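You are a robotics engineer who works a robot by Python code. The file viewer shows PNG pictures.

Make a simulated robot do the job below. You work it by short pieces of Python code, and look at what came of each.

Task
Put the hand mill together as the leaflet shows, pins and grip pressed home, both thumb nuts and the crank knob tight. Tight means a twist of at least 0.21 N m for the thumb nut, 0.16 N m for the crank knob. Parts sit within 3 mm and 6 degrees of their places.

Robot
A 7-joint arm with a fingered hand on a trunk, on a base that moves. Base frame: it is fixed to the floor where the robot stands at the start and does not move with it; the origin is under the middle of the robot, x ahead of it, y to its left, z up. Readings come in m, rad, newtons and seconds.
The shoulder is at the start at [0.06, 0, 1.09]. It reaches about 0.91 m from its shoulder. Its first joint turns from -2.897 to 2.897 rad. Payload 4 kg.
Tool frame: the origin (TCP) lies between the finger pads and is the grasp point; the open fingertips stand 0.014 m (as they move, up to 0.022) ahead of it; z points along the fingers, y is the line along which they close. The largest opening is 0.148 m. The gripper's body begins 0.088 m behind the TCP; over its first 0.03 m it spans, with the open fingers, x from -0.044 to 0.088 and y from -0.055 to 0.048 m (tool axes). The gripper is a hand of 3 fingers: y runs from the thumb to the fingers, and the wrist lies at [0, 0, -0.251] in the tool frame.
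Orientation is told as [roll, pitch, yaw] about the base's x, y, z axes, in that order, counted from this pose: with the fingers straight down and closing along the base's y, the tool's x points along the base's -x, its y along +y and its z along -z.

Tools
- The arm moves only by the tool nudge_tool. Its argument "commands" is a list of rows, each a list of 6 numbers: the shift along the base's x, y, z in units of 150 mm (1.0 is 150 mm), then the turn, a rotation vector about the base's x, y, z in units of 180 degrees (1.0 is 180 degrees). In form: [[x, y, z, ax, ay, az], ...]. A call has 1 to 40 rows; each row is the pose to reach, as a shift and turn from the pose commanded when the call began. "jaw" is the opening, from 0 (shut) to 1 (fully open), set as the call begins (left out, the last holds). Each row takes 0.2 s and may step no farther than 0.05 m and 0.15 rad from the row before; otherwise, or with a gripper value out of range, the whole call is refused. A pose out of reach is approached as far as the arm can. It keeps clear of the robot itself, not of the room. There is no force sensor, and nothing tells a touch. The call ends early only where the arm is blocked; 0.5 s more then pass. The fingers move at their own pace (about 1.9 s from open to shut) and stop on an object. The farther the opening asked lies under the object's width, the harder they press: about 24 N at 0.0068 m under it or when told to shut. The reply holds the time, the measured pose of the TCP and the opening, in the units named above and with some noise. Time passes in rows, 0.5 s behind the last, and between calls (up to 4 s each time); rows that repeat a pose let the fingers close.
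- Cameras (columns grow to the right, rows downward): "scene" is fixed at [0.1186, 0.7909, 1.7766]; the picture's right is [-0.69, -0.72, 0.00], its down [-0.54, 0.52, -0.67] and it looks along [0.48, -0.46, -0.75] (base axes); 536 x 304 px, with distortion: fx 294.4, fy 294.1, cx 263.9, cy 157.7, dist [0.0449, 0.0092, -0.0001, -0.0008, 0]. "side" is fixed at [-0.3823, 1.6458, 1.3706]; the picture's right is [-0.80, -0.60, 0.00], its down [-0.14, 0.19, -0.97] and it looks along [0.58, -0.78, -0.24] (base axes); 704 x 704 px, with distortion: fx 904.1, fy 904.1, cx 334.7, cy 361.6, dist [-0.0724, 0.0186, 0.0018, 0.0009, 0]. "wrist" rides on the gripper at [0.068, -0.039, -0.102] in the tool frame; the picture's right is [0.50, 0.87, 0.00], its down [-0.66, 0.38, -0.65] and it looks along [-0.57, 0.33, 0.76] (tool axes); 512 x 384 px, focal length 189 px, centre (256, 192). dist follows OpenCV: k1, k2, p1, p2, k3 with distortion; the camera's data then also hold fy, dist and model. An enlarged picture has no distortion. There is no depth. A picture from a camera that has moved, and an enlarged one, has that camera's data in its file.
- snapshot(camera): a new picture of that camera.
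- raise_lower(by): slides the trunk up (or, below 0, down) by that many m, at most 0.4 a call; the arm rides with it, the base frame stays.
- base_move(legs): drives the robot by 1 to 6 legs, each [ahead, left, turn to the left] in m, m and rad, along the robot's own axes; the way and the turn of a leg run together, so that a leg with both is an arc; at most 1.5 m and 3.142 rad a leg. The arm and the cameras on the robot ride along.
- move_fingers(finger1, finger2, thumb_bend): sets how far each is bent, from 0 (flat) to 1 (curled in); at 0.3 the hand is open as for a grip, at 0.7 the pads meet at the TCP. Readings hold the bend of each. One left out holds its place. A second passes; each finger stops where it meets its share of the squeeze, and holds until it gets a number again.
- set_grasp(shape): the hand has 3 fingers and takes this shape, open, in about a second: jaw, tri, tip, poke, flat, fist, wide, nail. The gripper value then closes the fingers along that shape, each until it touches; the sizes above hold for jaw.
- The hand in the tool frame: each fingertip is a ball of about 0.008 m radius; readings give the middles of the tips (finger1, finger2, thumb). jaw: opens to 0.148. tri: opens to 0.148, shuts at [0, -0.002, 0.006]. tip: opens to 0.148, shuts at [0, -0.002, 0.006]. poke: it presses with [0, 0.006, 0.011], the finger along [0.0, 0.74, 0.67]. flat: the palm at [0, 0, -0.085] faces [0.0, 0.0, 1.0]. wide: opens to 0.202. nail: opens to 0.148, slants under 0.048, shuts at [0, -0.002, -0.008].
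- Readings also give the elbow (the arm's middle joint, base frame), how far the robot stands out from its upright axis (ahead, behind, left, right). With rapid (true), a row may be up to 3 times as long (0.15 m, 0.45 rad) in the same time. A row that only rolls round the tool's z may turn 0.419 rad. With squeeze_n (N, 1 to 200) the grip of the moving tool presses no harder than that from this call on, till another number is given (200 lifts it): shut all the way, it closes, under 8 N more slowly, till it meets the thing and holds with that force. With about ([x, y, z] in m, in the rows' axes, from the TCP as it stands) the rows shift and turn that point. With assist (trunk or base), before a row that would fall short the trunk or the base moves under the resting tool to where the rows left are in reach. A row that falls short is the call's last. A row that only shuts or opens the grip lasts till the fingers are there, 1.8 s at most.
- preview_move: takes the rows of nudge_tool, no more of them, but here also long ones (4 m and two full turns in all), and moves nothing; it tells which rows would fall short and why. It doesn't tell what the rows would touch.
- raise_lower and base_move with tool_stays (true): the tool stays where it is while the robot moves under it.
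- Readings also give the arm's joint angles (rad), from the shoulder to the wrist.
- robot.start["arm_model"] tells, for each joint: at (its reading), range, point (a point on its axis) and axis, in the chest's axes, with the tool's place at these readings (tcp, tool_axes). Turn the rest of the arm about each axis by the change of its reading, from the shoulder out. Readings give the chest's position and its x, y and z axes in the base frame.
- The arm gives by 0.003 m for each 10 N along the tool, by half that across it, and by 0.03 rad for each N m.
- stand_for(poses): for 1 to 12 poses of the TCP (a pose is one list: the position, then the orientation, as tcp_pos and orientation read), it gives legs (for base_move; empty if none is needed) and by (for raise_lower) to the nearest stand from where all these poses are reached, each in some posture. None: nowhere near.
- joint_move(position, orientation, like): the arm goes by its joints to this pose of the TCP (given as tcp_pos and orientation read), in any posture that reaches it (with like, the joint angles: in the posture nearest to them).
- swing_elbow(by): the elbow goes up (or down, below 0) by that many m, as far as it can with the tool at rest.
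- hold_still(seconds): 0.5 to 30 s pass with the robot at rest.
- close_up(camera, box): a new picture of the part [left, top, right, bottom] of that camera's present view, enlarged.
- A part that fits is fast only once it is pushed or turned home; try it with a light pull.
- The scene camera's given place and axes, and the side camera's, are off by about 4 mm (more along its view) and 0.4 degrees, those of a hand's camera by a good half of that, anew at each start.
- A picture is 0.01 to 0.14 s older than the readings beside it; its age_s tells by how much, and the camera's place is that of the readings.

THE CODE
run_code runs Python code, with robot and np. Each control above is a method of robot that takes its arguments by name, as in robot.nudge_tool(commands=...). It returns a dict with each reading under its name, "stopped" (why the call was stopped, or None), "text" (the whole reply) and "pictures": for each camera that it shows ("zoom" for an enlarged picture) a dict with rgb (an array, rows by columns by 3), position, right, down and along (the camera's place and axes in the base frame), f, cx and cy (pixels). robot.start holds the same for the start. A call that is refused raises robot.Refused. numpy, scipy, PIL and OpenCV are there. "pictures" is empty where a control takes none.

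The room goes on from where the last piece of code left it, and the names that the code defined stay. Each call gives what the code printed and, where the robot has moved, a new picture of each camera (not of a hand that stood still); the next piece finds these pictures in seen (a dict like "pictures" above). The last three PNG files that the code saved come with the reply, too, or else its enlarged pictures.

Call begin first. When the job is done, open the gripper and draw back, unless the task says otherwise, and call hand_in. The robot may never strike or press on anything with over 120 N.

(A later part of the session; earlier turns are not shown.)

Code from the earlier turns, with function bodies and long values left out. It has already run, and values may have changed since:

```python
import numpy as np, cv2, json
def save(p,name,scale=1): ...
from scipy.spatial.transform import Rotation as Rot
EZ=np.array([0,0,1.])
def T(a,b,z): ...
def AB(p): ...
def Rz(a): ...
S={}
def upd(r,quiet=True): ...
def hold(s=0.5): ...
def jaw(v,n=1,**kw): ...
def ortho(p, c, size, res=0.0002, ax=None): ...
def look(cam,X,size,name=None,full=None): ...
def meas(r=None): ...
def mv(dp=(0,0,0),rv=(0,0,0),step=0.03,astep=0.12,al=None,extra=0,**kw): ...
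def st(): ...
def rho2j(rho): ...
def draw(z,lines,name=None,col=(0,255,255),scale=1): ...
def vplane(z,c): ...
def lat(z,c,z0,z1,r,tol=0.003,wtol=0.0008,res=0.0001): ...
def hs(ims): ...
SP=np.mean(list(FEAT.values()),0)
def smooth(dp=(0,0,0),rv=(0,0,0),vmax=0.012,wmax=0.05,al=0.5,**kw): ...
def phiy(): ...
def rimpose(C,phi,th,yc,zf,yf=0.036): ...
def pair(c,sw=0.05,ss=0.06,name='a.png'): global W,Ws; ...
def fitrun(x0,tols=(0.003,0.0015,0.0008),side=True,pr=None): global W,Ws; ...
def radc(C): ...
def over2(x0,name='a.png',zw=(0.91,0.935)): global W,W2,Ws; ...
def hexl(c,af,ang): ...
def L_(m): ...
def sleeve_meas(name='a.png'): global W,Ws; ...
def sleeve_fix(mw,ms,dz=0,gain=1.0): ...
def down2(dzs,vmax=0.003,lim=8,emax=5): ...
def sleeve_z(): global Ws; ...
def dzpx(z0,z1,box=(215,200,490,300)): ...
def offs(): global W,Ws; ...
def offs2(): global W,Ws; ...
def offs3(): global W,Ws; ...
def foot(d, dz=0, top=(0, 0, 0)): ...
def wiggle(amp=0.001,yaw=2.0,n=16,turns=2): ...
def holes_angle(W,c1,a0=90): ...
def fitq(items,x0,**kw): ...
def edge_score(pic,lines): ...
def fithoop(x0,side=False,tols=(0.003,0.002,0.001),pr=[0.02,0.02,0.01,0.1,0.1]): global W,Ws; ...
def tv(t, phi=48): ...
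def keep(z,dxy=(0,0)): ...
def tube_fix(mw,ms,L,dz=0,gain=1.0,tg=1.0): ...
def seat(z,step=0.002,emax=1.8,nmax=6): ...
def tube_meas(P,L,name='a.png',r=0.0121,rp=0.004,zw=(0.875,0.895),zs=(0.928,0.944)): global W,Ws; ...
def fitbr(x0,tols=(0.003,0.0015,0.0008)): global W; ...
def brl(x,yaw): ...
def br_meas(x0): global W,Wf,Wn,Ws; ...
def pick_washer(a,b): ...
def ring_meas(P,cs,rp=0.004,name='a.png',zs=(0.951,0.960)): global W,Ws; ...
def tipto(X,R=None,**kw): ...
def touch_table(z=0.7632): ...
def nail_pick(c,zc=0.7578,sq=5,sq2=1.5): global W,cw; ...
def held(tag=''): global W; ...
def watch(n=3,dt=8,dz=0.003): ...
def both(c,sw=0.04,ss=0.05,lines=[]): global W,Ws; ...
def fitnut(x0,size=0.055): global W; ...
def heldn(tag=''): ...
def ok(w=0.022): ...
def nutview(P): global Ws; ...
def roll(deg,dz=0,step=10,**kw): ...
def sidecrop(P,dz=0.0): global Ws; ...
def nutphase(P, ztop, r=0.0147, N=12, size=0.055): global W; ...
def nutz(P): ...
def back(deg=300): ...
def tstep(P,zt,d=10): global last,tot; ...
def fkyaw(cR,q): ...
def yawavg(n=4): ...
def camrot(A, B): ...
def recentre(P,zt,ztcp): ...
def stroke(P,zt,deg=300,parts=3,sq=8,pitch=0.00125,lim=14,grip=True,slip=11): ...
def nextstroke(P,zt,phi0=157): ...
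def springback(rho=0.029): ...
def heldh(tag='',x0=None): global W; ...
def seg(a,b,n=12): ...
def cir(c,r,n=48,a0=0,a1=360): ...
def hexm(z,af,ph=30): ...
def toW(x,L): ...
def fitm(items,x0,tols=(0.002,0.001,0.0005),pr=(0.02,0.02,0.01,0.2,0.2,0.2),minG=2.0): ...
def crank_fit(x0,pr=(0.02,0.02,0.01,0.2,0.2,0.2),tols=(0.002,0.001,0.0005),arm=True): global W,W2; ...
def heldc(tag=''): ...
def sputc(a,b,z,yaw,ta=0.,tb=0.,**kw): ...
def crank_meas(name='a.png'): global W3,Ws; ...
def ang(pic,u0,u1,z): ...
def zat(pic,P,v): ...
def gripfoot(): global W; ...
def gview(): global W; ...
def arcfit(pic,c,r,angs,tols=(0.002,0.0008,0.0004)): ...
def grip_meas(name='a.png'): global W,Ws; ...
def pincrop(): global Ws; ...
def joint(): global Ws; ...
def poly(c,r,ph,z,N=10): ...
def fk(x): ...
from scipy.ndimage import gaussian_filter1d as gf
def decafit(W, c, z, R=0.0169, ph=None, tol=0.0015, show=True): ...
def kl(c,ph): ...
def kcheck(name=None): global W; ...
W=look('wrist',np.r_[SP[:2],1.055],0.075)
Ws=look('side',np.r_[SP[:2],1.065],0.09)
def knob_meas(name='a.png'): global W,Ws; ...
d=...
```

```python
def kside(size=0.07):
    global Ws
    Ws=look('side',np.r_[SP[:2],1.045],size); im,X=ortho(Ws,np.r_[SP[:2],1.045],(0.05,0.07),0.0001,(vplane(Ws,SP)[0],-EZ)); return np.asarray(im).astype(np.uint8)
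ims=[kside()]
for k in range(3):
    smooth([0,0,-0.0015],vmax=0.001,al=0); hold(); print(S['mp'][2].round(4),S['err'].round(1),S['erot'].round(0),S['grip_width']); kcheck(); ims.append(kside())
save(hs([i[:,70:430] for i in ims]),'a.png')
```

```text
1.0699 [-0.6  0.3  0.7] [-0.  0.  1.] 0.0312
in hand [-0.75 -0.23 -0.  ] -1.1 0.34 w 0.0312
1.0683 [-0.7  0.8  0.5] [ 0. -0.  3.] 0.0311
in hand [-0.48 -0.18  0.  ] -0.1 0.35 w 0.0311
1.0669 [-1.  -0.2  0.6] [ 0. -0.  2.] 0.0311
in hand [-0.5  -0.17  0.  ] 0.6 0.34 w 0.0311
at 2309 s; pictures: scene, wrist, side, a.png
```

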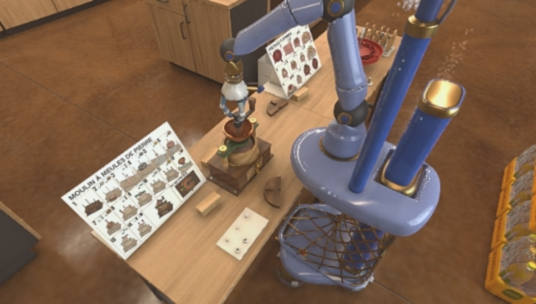

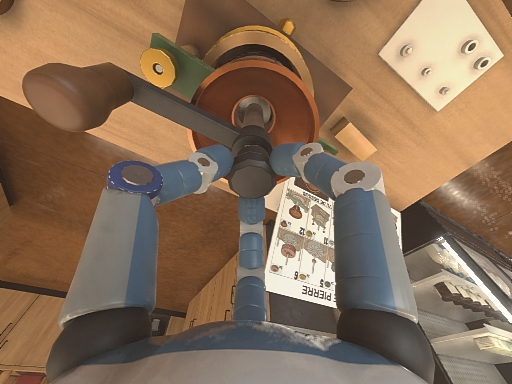

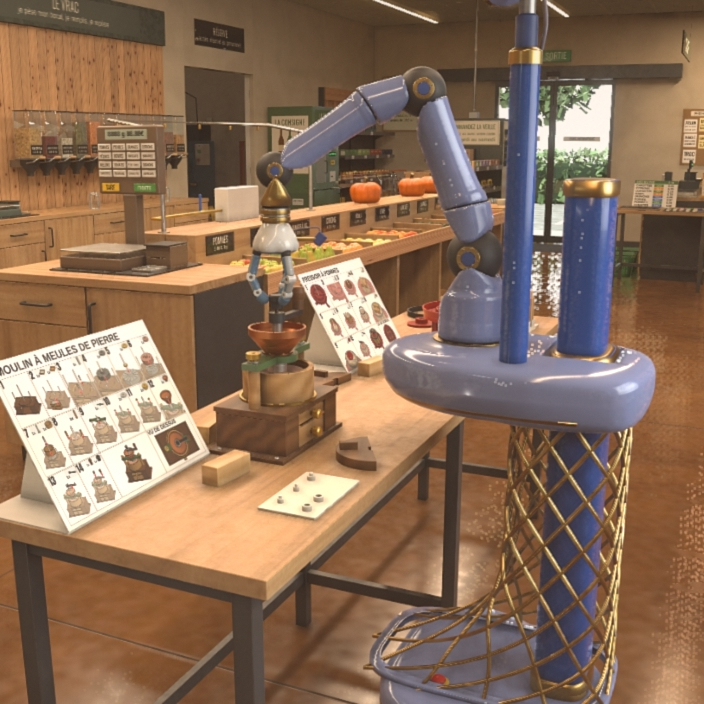

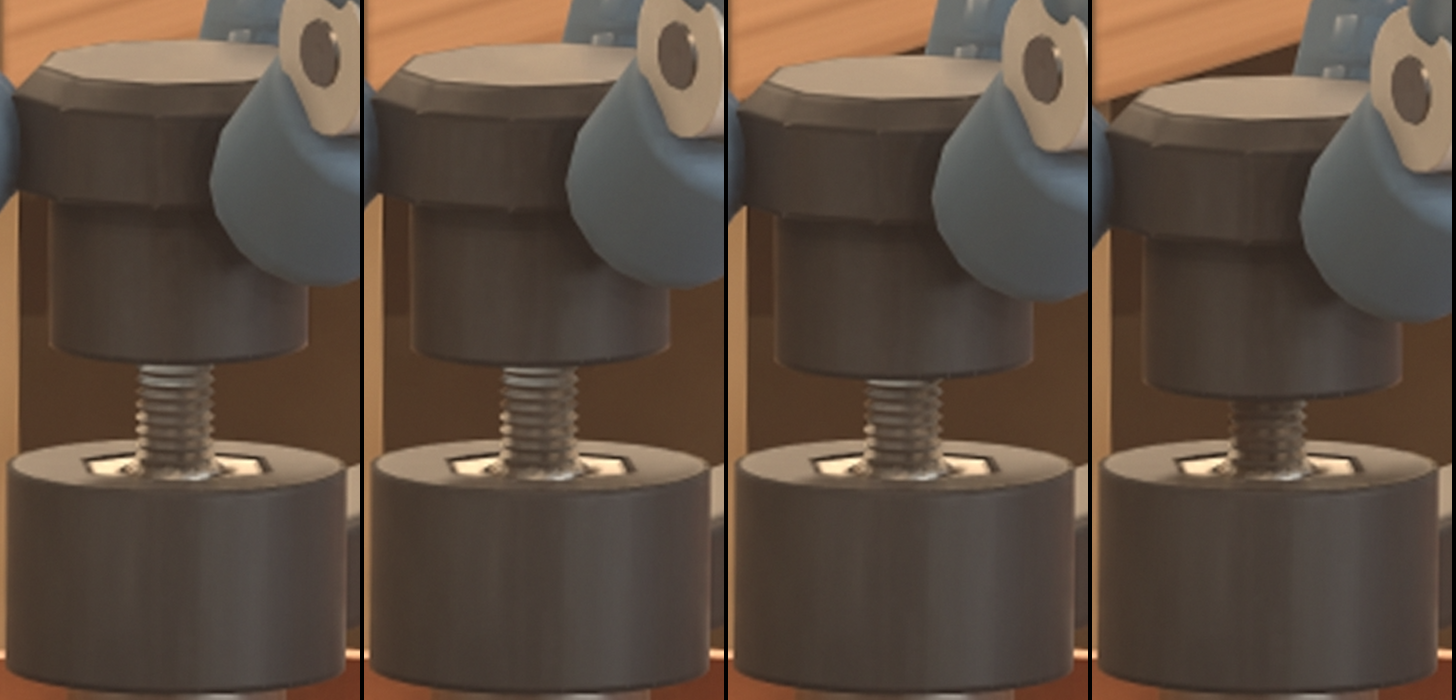

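```python
def ktop(im):
    # row of the front edge of the knob's top face, and of the hub's top front edge (0.1 mm rows)
    g=im.astype(np.float32).mean(2); pr=g[:,215:250].mean(1); d=gf(pr,1.5,order=1)
    return int(np.argmin(d[60:260])+60)
ims=[ims[-1]]; print(ktop(ims[0]))
for k in range(3):
    smooth([0,0,-0.0013],vmax=0.001,al=0); hold(); kcheck(); ims.append(kside()); print(S['mp'][2].round(4),S['err'].round(1),S['erot'].round(0),S['grip_width'],ktop(ims[-1]))
save(hs([i[:,70:430] for i in ims]),'a.png')
```

```text
118
in hand [-0.49 -0.19  0.  ] -0.9 0.34 w 0.0311
1.0647 [-0.3  0.7 -0.2] [-0. -1.  2.] 0.0311 132
in hand [-0.46 -0.11  0.  ] 0.5 0.34 w 0.0314
1.0637 [-1.   0.8 -0. ] [ 0. -0.  1.] 0.0314 150
in hand [-0.98  0.17  0.  ] -0.3 0.32 w 0.0314
1.0633 [-0.3  0.4  0.9] [ 1. -0.  2.] 0.0314 150
at 2313 s; pictures: scene, wrist, side, a.png
```

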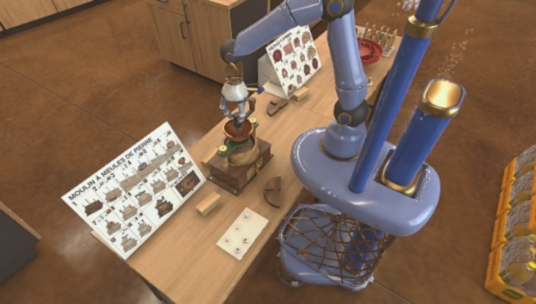

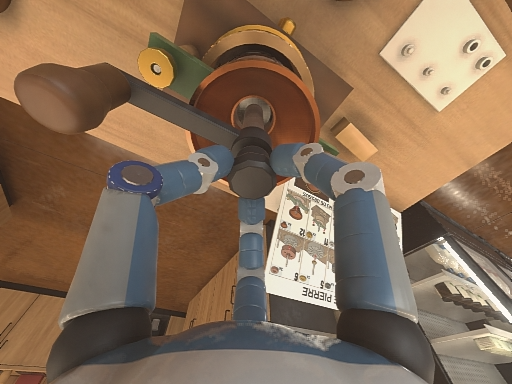

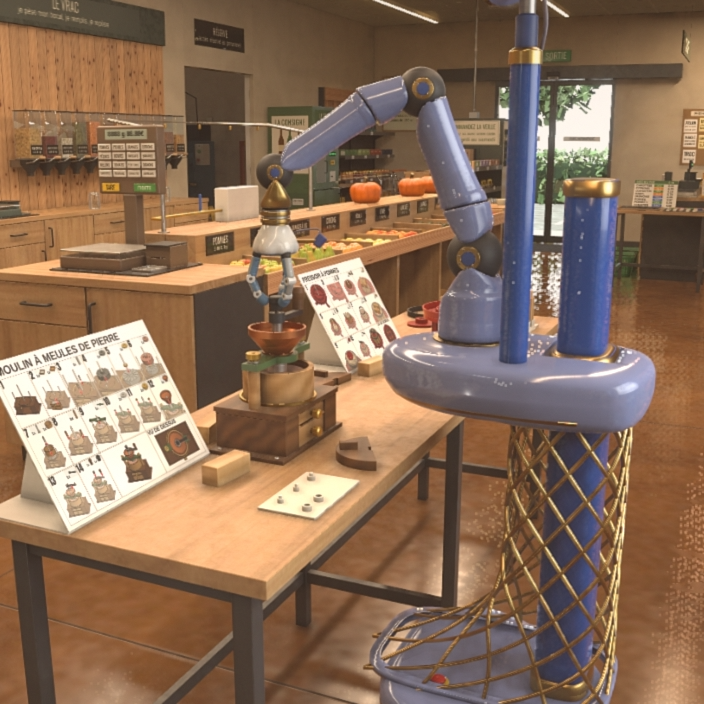

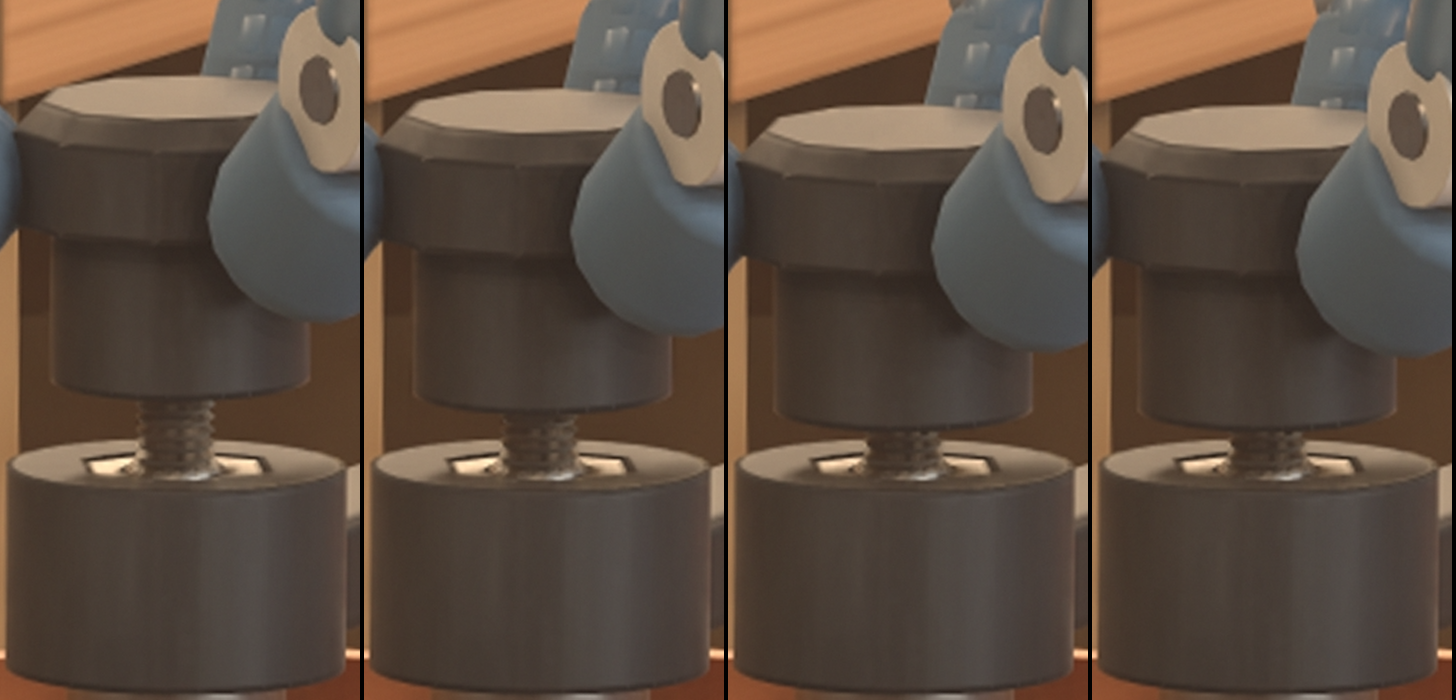

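```python
def kphase(zb,c=None,tol=0.0015):
    global W
    c=np.r_[(SP if c is None else c)[:2],zb]; W=look('wrist',c,0.06); c3,p3,q3=decafit(W,c,zb,tol=tol)
    y=AB(W['mR'][:,1]); py=np.degrees(np.arctan2(y[1],y[0])); return round(p3,1),round((p3-py)%36,1),c3,q3
def turn_ax(c,deg,dz,step=10):
    n=int(max(1,np.ceil(abs(deg)/step))); c=np.r_[c[:2],S['cp'][2]]; rows=[]
    for i in range(1,n+1):
        a=np.radians(deg)*(i/n); dp=c+Rz(a)@(S['cp']-c)-S['cp']+[0,0,dz*i/n]; rows.append([float(v) for v in np.r_[dp/0.15,0,0,a/np.pi]])
    r=upd(robot.nudge_tool(commands=rows)); S['cp']=S['cp']+dp; S['cR']=Rz(a)@S['cR']
    p,R=meas(r); S['mp'],S['mR']=p,R; S['err']=AB(p-S['cp'])*1000; S['erot']=AB(Rot.from_matrix(R@S['cR'].T).as_rotvec())*1000
    if r['stopped']: print('STOPPED',r['stopped'])
    return r
zb=1.063; G0=look('side',T(0.846,-0.0135,1.05),0.08)
ph=kphase(zb); print(ph[0],ph[1],AB(ph[2]),ph[3],AB(W['mp'])); AX=S['cp']+(ph[2]-W['mp'])
ims=[ims[-1]]
for k in range(3):
    turn_ax(AX,-65,-0.00023,step=8); zb-=0.00022; ph=kphase(zb); ims.append(kside())
    print(phiy(),S['mp'][2].round(4),S['err'].round(1),S['erot'].round(0),S['joint angles'][6],'ph',ph[0],ph[1],ph[3],S['grip_width'],ktop(ims[-1]))
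    if S['erot'][2]>14: break
save(hs([i[:,70:430] for i in ims]),'a.png')
```

```text
1.9 19.7 [0.8427 0.0909 1.063 ] 0.34 [0.8424 0.0901 1.0633]
25.0 1.0626 [-0.9 -0.1  0.5] [ 1. -6. -3.] 0.017 ph 8.7 19.8 0.45 0.0314 152
-39.8 1.0633 [-1.  -0.9  1.4] [-6.  2.  1.] 1.115 ph 14.8 18.6 0.34 0.0309 153
-104.8 1.0616 [-2.1 -0.9 -0.1] [ 0. -0.  1.] 2.203 ph 22.8 19.6 0.38 0.0313 156
at 2319 s; pictures: scene, wrist, side, a.png
```

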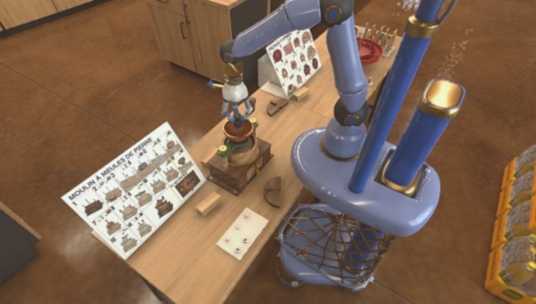

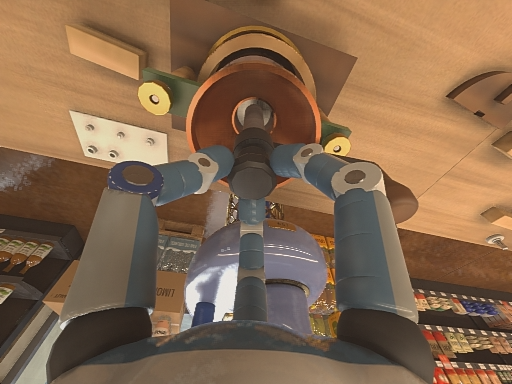

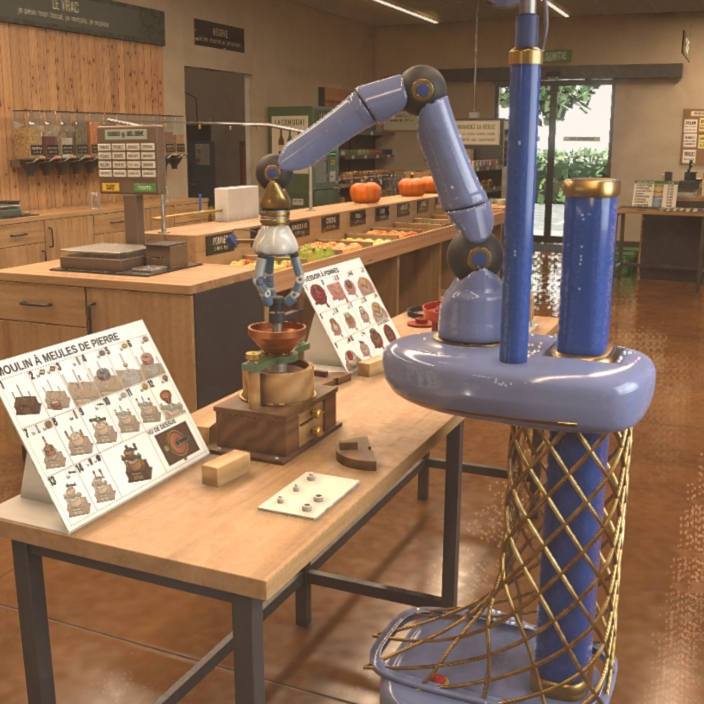

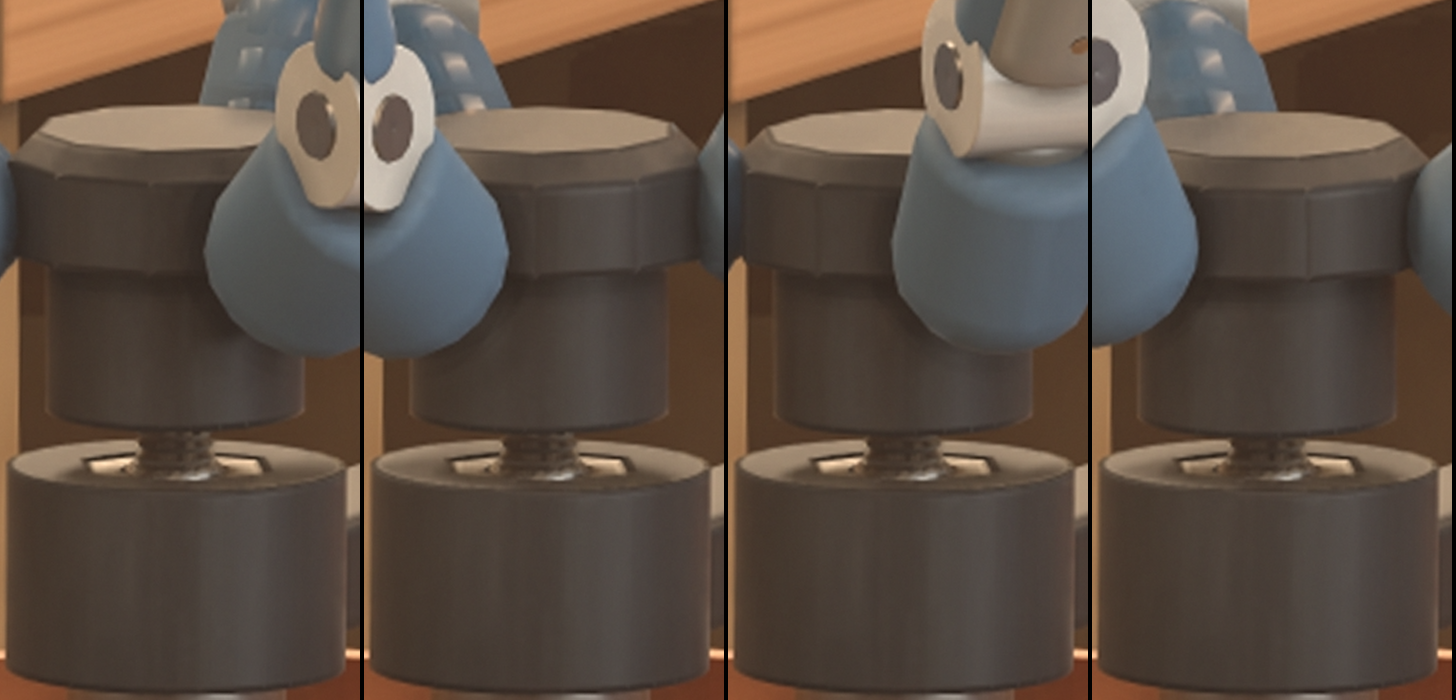

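```python
def knext(zb,phi0=170):
    jaw(rho2j(0.031),squeeze_n=200); ph=kphase(zb); cur=phiy(); d=(phi0-cur)%360; d+=((ph[1]-d-18+18)%36-18); roll(d,0,step=22); hold()
    ph=kphase(zb); dd=ph[2]-W['mp']; dd[2]=zb+0.0006-W['mp'][2]; print('recentre',ph[0],ph[1],ph[3],(AB(dd)*1e3).round(1),AB(ph[2]),'q7',S['joint angles'][6]); smooth(dd*[0.8,0.8,1],vmax=0.002,al=0)
def kstroke(zb,deg=300,parts=3,sq=7,lim=12,slip=9,grip=True):
    if grip: jaw(0,squeeze_n=sq); hold()
    ph0=kphase(zb); print('grip',S['grip_width'],ph0[0],ph0[1],ph0[3],S['err'].round(1),S['erot'].round(0)); out=[]
    for k in range(parts):
        r=roll(-deg/parts,-0.00125*deg/parts/360,step=12); zb-=0.00125*deg/parts/360; ph=kphase(zb); out.append(kside())
        print('  ',round(phiy()),'z',S['mp'][2].round(4),S['err'].round(1),S['erot'].round(0),'q7',S['joint angles'][6],'phase',ph[0],ph[1],ph[3],'w',S['grip_width'],'top',ktop(out[-1]))
        if r['stopped'] or S['erot'][2]>lim or abs((ph[1]-ph0[1]+18)%36-18)>slip: print('RESISTS'); return zb,out,False
    return zb,out,True
knext(zb); i0=kside(); zb,out,good=kstroke(zb); save(hs([i[:,70:430] for i in [i0]+out]),'a.png')
```

```text
recentre 23.4 19.4 0.38 [-1.6  0.4  1.3] [0.8415 0.0918 1.0623] q7 -2.627
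grip 0.0276 23.7 19.7 0.32 [-0.9  0.3  0.3] [-1.  2. -2.]
   84 z 1.0625 [ 0.2 -0.2 -0.1] [ 3. -2. -5.] q7 -0.97 phase 30.0 18.3 0.33 w 0.0289 top 159
   -16 z 1.0621 [-0.3 -1.1 -0.2] [-2.  1. -2.] q7 0.707 phase 1.8 17.9 0.4 w 0.0289 top 163
   -116 z 1.0624 [-0.9 -0.7  0.4] [-3.  4. -6.] q7 2.395 phase 10.8 19.1 0.38 w 0.028 top 167
at 2333 s; pictures: scene, wrist, side, a.png
```

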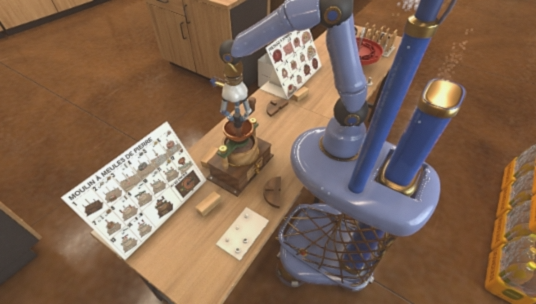

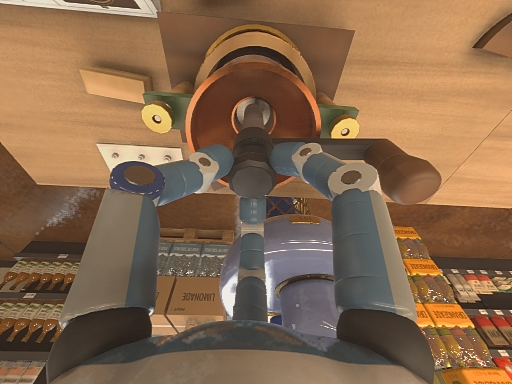

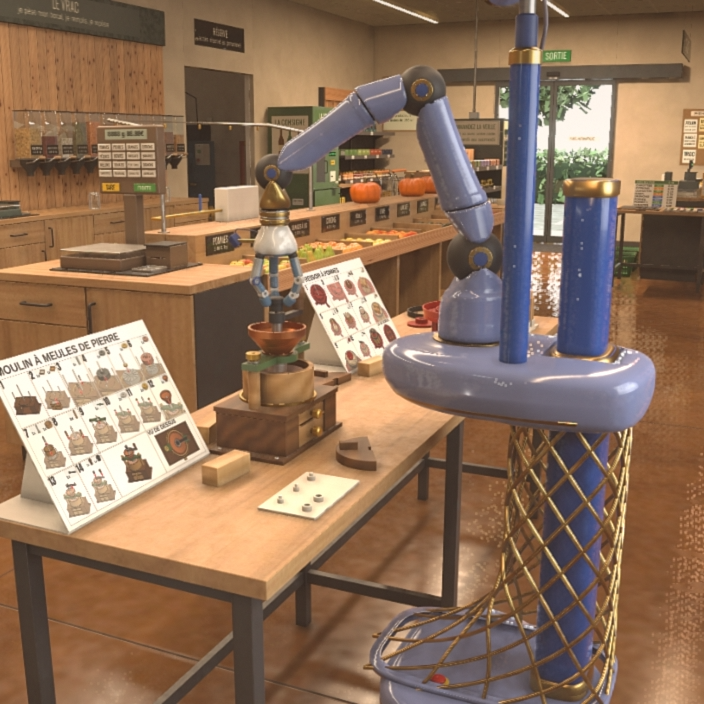

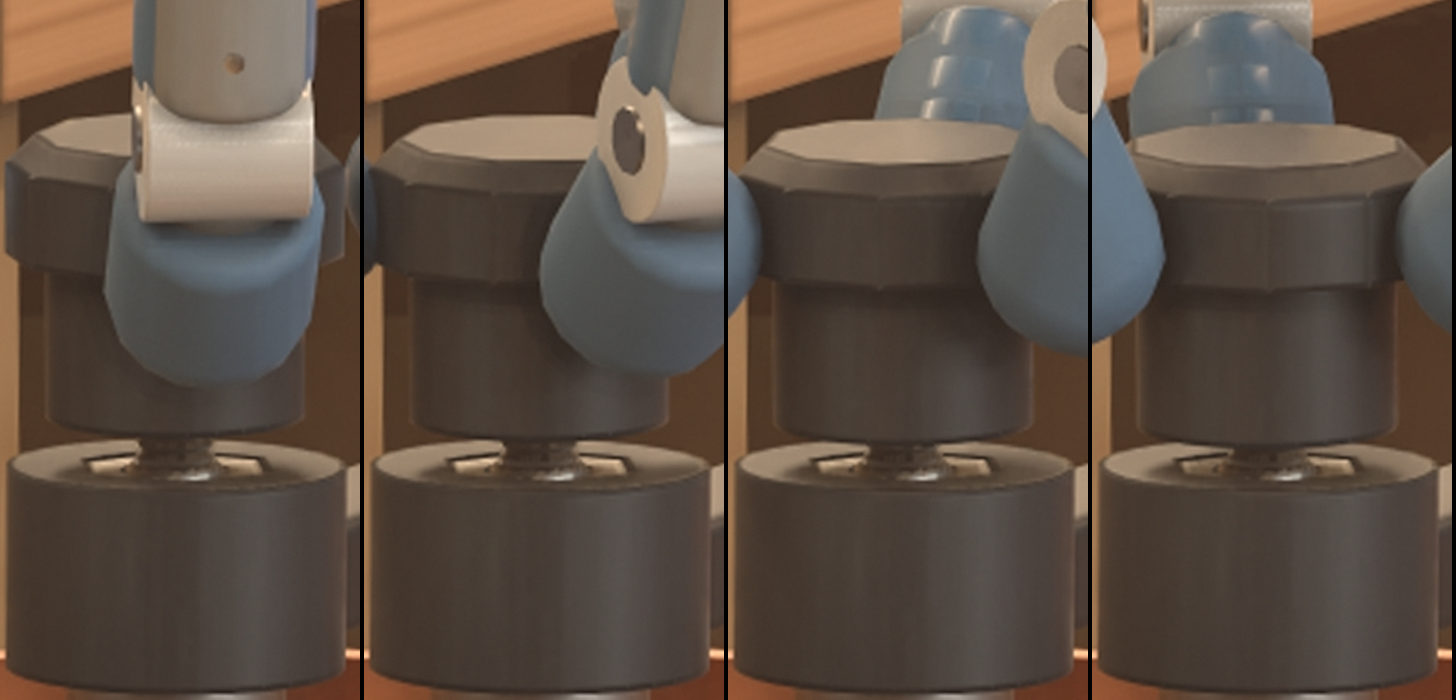

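```python
ims=[]
for k in range(2):
    knext(zb); zb,out,good=kstroke(zb); ims+=out[-2:]
    if not good: break
save(hs([i[:,70:430] for i in ims]),'a.png')
G1=look('side',T(0.846,-0.0135,1.05),0.08); save(hs([draw(G0,[]),draw(G1,[])]),'b.png')
```

```text
recentre 11.4 18.1 0.46 [-0.3 -0.8 -0.7] [0.8417 0.0917 1.0613] q7 -2.445
grip 0.0285 10.7 17.4 0.34 [-0.4 -0.7 -0.4] [ 1.  7. -0.]
   73 z 1.0603 [ 0.7 -0.5 -0.6] [ 1. -4. -4.] q7 -0.787 phase 21.2 20.1 0.37 w 0.0285 top 170
   -27 z 1.0597 [-0.4 -0.6 -0.8] [-1.  2. -2.] q7 0.887 phase 29.5 20.3 0.42 w 0.0286 top 174
   -127 z 1.0601 [-0.5  0.4 -0.1] [-2.  0. -1.] q7 2.569 phase 2.6 21.3 0.34 w 0.0283 top 177
recentre 2.6 17.9 0.4 [0.2 0.6 1. ] [0.8412 0.0916 1.0603] q7 -2.316
grip 0.0271 2.6 17.9 0.34 [-0.  -0.2  0.5] [-1.  3.  0.]
   64 z 1.0611 [-0.3  0.1  0.2] [ 1. -2. -1.] q7 -0.653 phase 9.8 17.2 0.41 w 0.0277 top 235
   -36 z 1.0606 [-0.4 -1.3  0.1] [-3.  1. -5.] q7 1.037 phase 18.9 18.5 0.37 w 0.0279 top 183
   -136 z 1.0612 [-1.1 -0.8  1. ] [-1.  4. -3.] q7 2.709 phase 27.5 19.0 0.34 w 0.0271 top 187
at 2362 s; pictures: scene, wrist, side, a.png, b.png
```

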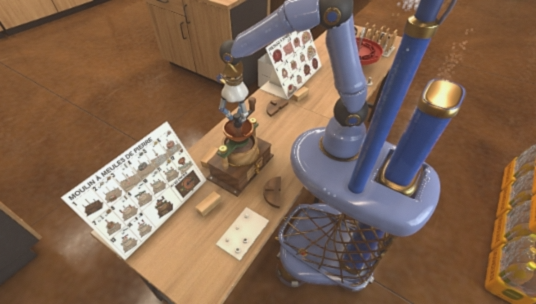

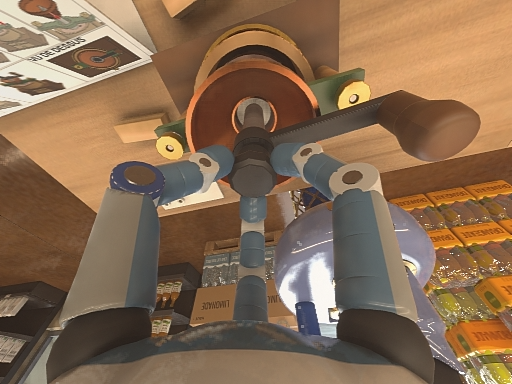

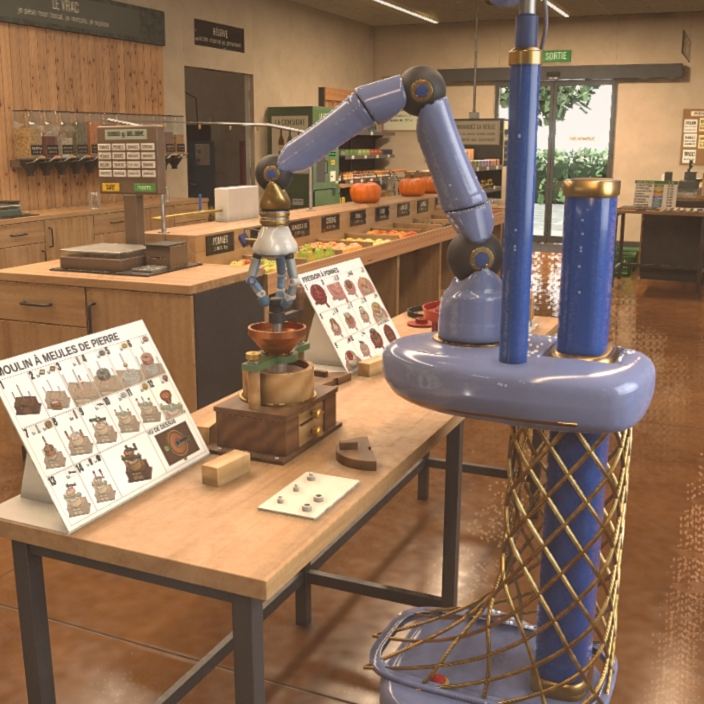

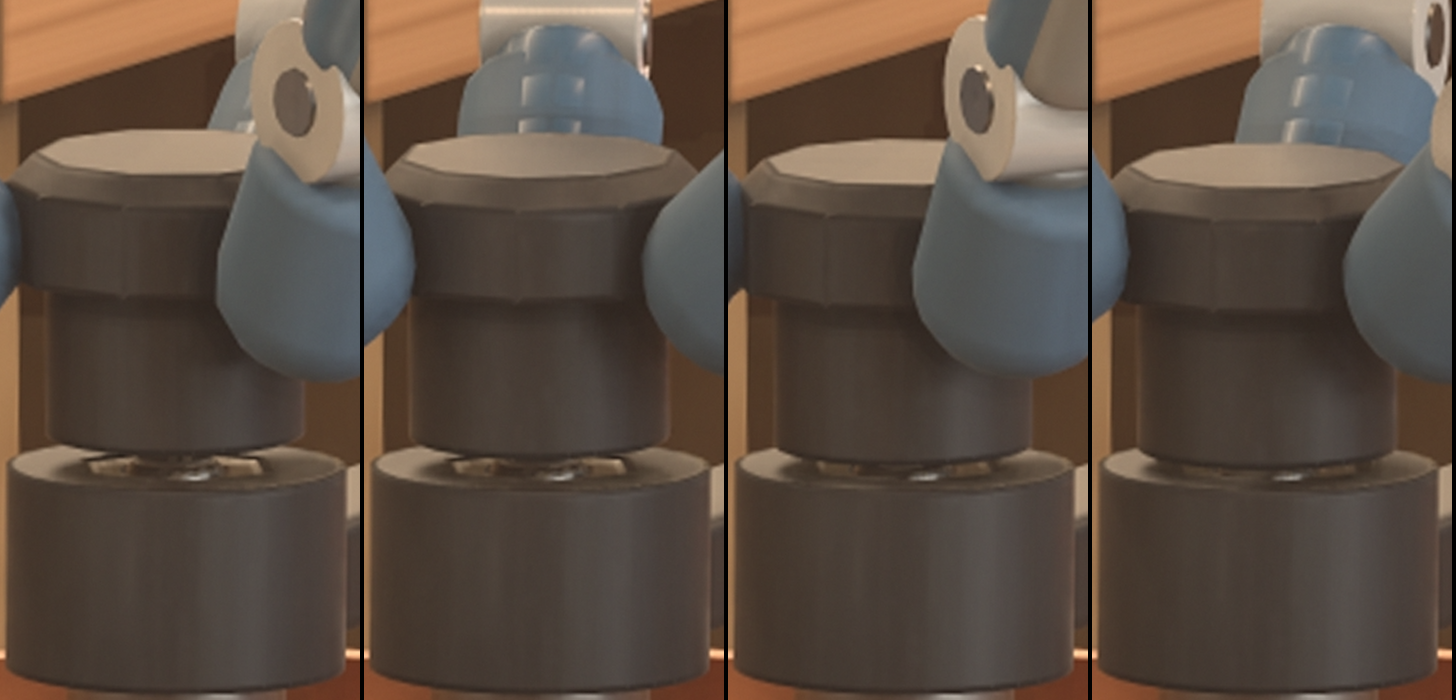

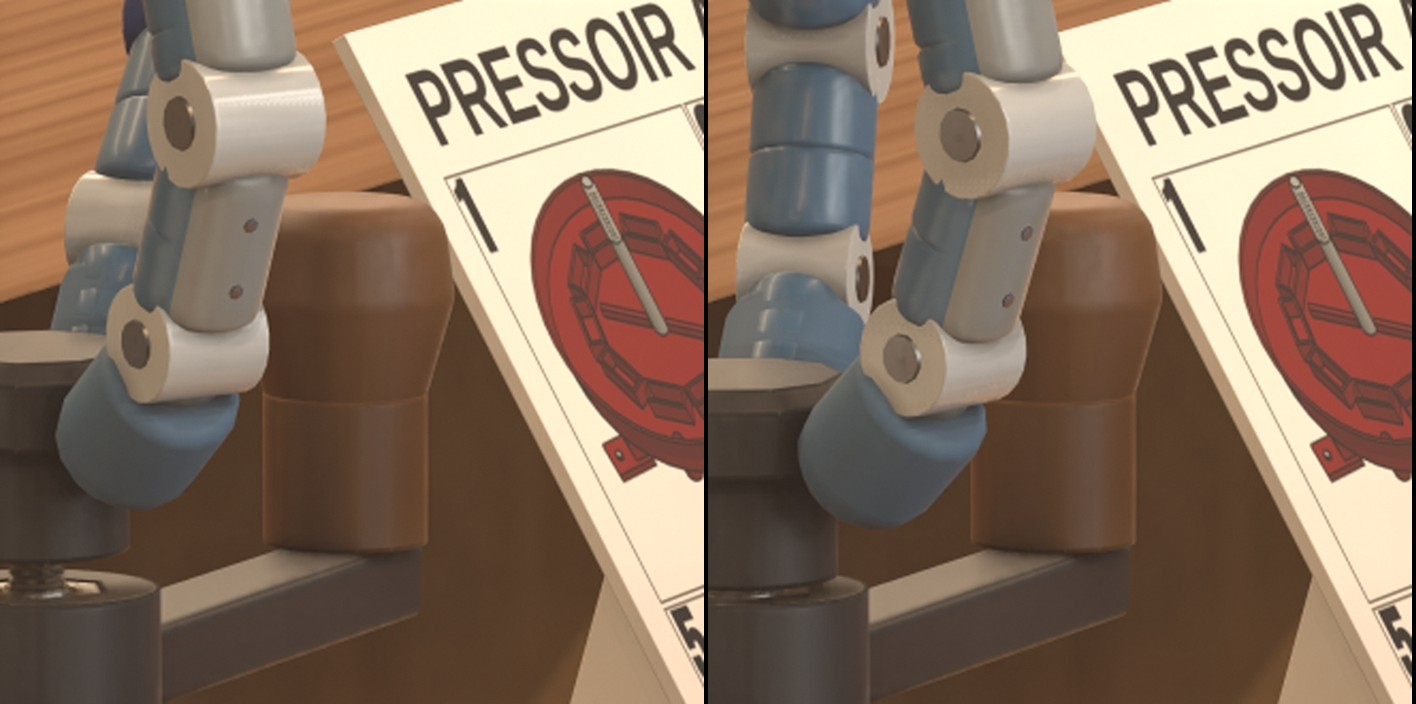

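```python
GP=T(0.846,-0.0135,1.028)
def crank():
    z=look('side',GP,0.06); m=lat(z,GP,1.0245,1.029,0.012,tol=0.006,wtol=0.0006); return round(m['off']*1e3,2),round(m['r']*1e3,1)
print(crank())
knext(zb,phi0=165); zb,out,good=kstroke(zb,parts=6); print(crank())
save(hs([i[:,70:430] for i in out[-4:]]),'a.png')
```

```text
(np.float64(-1.41), np.float64(12.1))
recentre 28.4 18.9 0.36 [ 0.2  0.9 -1.6] [0.8408 0.0916 1.0592] q7 -2.124
grip 0.0303 27.7 18.3 0.3 [-0.5  0.   0.2] [ 1.  6. -0.]
   103 z 1.0585 [ 0.2 -0.8  0.1] [ 2.  1. -2.] q7 -1.292 phase 14.5 19.2 0.3 w 0.0293 top 189
   53 z 1.0585 [ 0.9 -1.7  0.2] [ 0.  1. -2.] q7 -0.457 phase 0.4 19.1 0.45 w 0.0295 top 259
   3 z 1.0585 [-0.9 -1.7  0.5] [-4. -5. -4.] q7 0.391 phase 23.5 20.2 0.38 w 0.0301 top 192
   -47 z 1.0585 [-1.5 -2.1  0.6] [-1. -2. -3.] q7 1.223 phase 8.6 19.3 0.29 w 0.0306 top 195
   -97 z 1.0574 [-2.2 -0.5 -0.4] [-2.  8. -3.] q7 2.063 phase 35.2 23.9 0.33 w 0.0308 top 196
   -147 z 1.0578 [-1.3  0.2  0.3] [-5.  5. -2.] q7 2.902 phase 20.2 22.9 0.31 w 0.0306 top 198
(np.float64(-1.4), np.float64(12.1))
at 2378 s; pictures: scene, wrist, side, a.png
```

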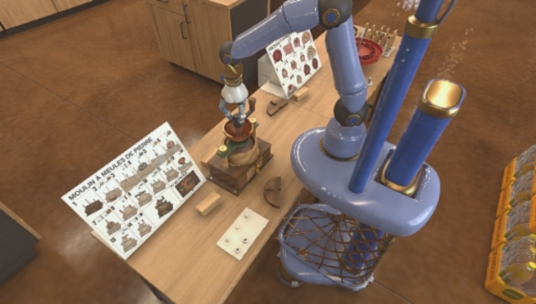

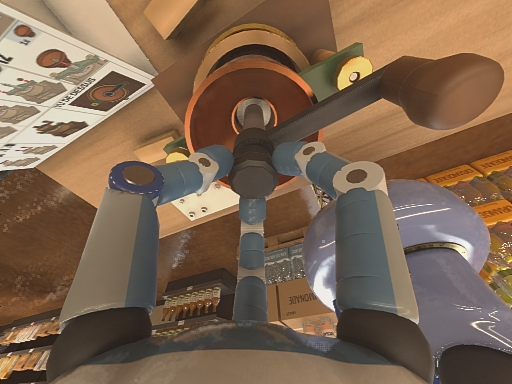

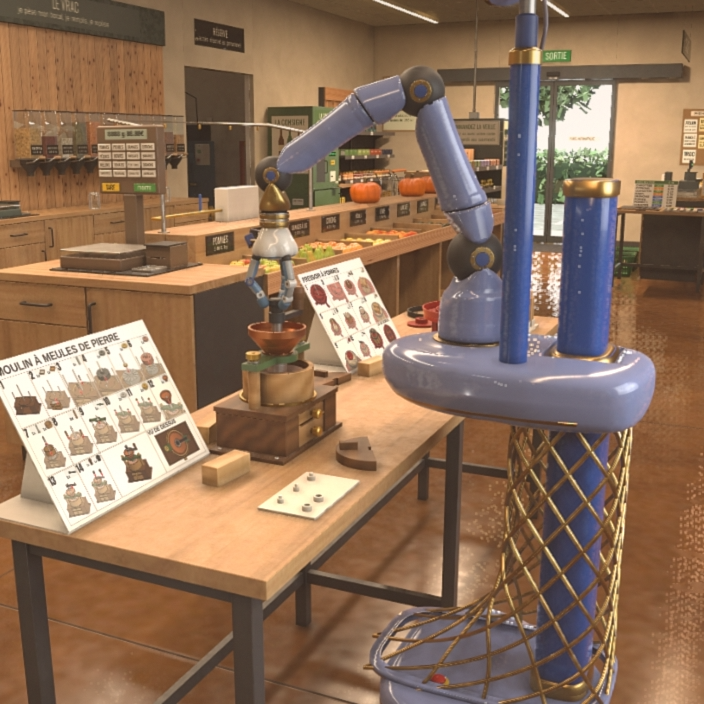

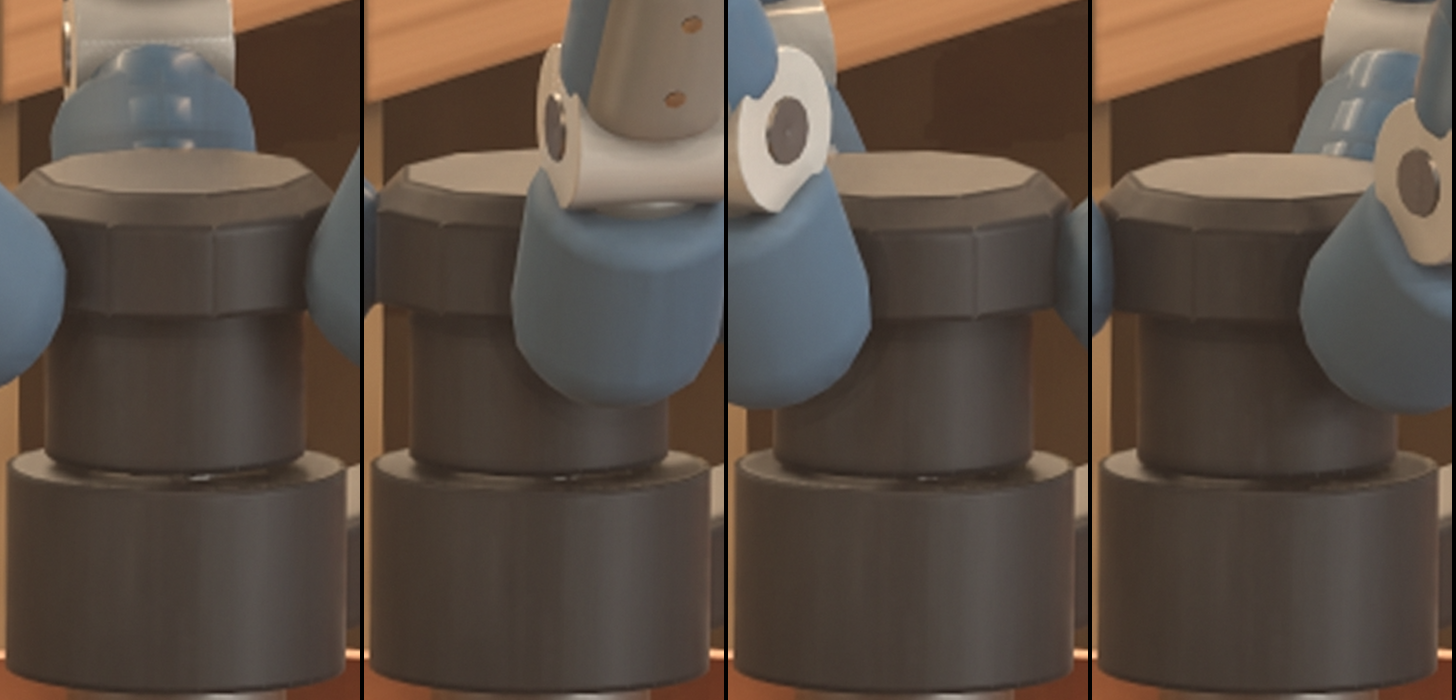

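```python
knext(zb,phi0=110); jaw(0,squeeze_n=200); hold(); ph=kphase(zb); last=ph[0]; tot=0; rel0=ph[1]; print('grip',S['grip_width'],ph[0],ph[1],S['err'].round(1),S['erot'].round(1),S['joint angles'][6]); KL=[]
def kstep(d=15):
    global last,tot,zb
    r=roll(-d,-0.00125*d/360,step=5); ph=kphase(zb); dn=(last-ph[0]+8)%36-8; last=ph[0]; tot+=dn; zb-=0.00125*dn/360
    print(round(phiy(),1),'erot',S['erot'].round(1),'q7',S['joint angles'][6],'knob turned',round(dn,1),'tot',round(tot,1),'rel',ph[1],ph[3],'w',S['grip_width'],'err',S['err'].round(1),crank()[0]); KL.append((dn,S['erot'][2],ph[1])); return dn,ph
e0=S['erot'][2]
for k in range(8):
    dn,ph=kstep(15)
    if (ph[1]-rel0+10)%36-10>6.5 or S['erot'][2]-e0>9: break
save(hs([kside()[:,70:430],draw(W,kl(ph[2],ph[0]),scale=1.8)]),'a.png')
```

```text
recentre 19.6 17.7 0.3 [ 1.2 -0.1  0.3] [0.8431 0.0917 1.0582] q7 -1.408
grip 0.029 19.7 17.8 [-1.3 -0.2  0.6] [1.8 1.3 1.4] -1.408
95.0 erot [-0.7  2.3  2.3] q7 -1.157 knob turned 13.7 tot 13.7 rel 19.0 0.32 w 0.0287 err [-0.8 -0.4 -0.5] -1.4
80.1 erot [-0.9  3.1  5. ] q7 -0.909 knob turned 14.7 tot 28.4 rel 19.2 0.32 w 0.029 err [-0.6 -1.7 -0.1] -1.4
65.1 erot [-1.7  2.3  4.1] q7 -0.658 knob turned 12.2 tot 40.6 rel 22.0 0.38 w 0.029 err [-0.4 -1.6 -0.1] -1.4
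50.3 erot [-3.5  1.1  8.8] q7 -0.41 knob turned 14.0 tot 54.6 rel 22.8 0.43 w 0.029 err [ 0.1 -0.6 -1.2] -1.4
35.5 erot [ 0.4 -3.8 11.8] q7 -0.162 knob turned -0.5 tot 54.1 rel 2.1 0.45 w 0.0282 err [-0.9 -1.  -0.5] -1.4
at 2390 s; pictures: scene, wrist, side, a.png
```

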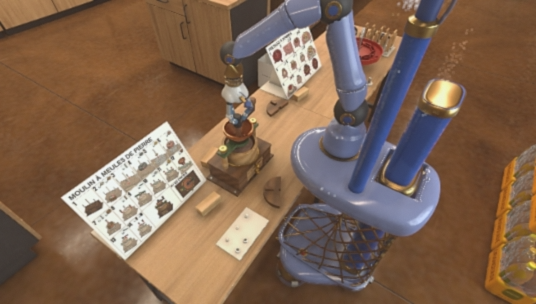

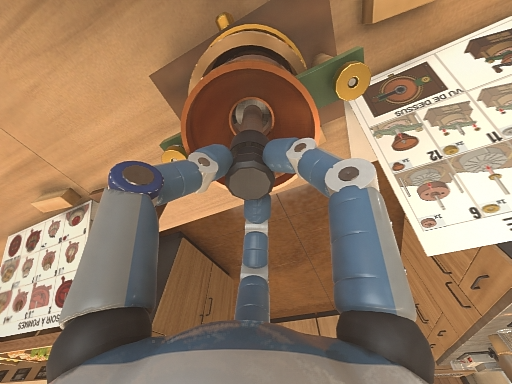

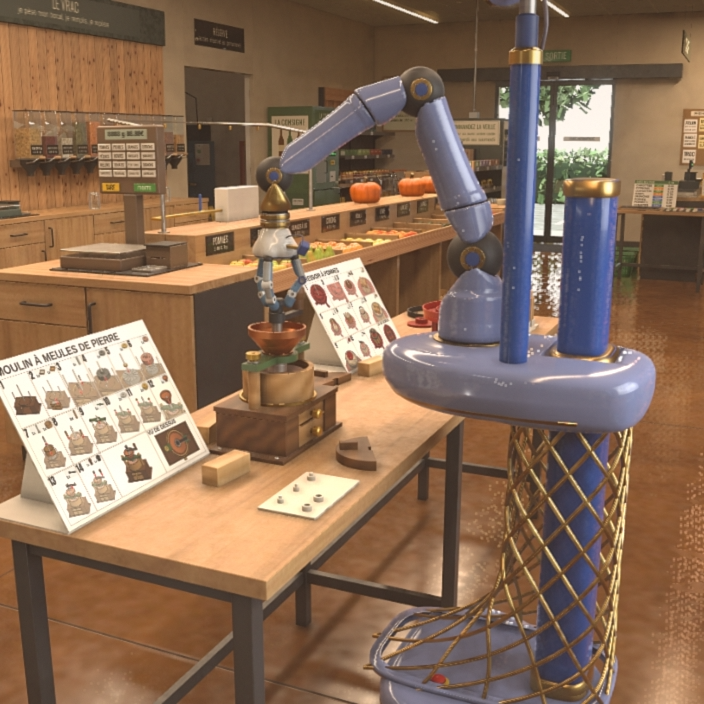

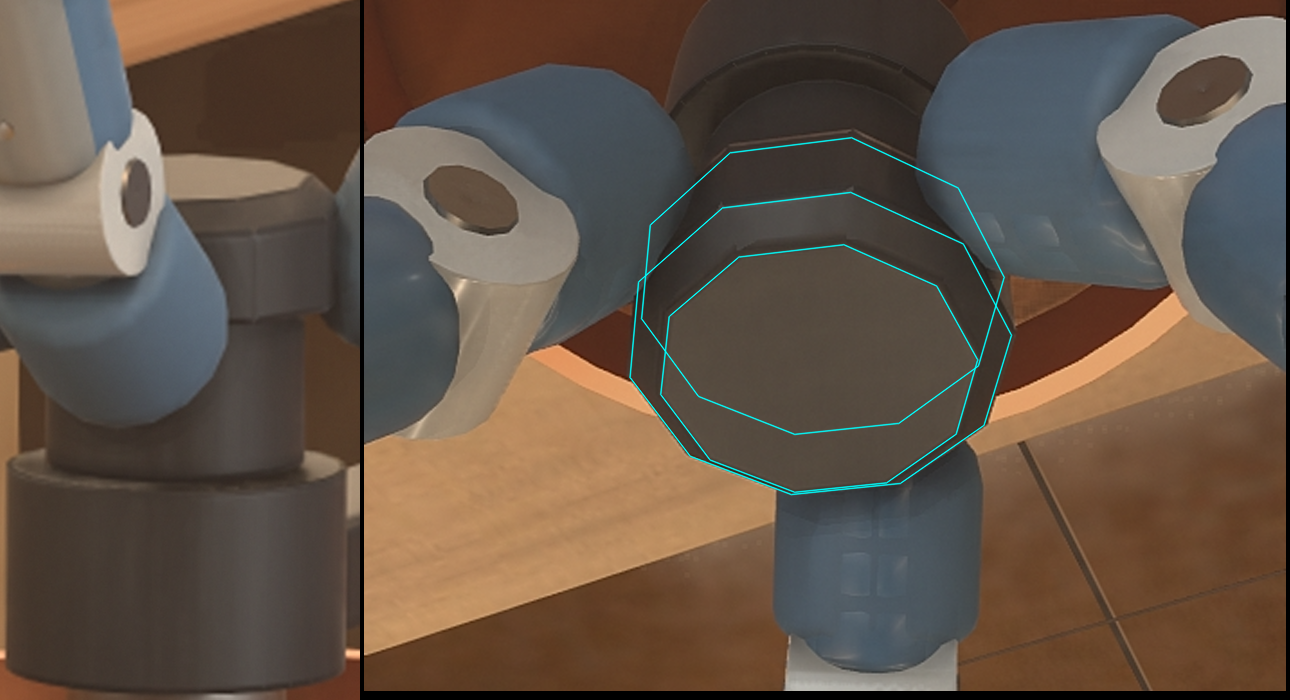

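```python
hold(1.0); print(S['joint angles'][6],S['erot'].round(1)); ph=kphase(zb); print(ph[0],ph[1])
springback(0.031); ph=kphase(zb); print('after',ph[0],ph[1],ph[3],crank(),AB(ph[2]))
r=mv(al=0); print(S['erot'].round(1))
save(hs([kside()[:,70:430],draw(W,kl(ph[2],ph[0]),scale=1.8)]),'a.png')
```

```text
-0.164 [ 0.4 -3.8 11.8]
1.4 1.7
springback (array([  2.7,  -0.8, -17.7]), array([1.5, 0.1, 1.4]), 198) q7 0.014 -> N m 0.59
after 3.3 4.6 0.57 (np.float64(-1.41), np.float64(12.1)) [0.8408 0.0901 1.058 ]
[ 3.1 -4.9 -2.1]
at 2393 s; pictures: scene, wrist, side, a.png
```

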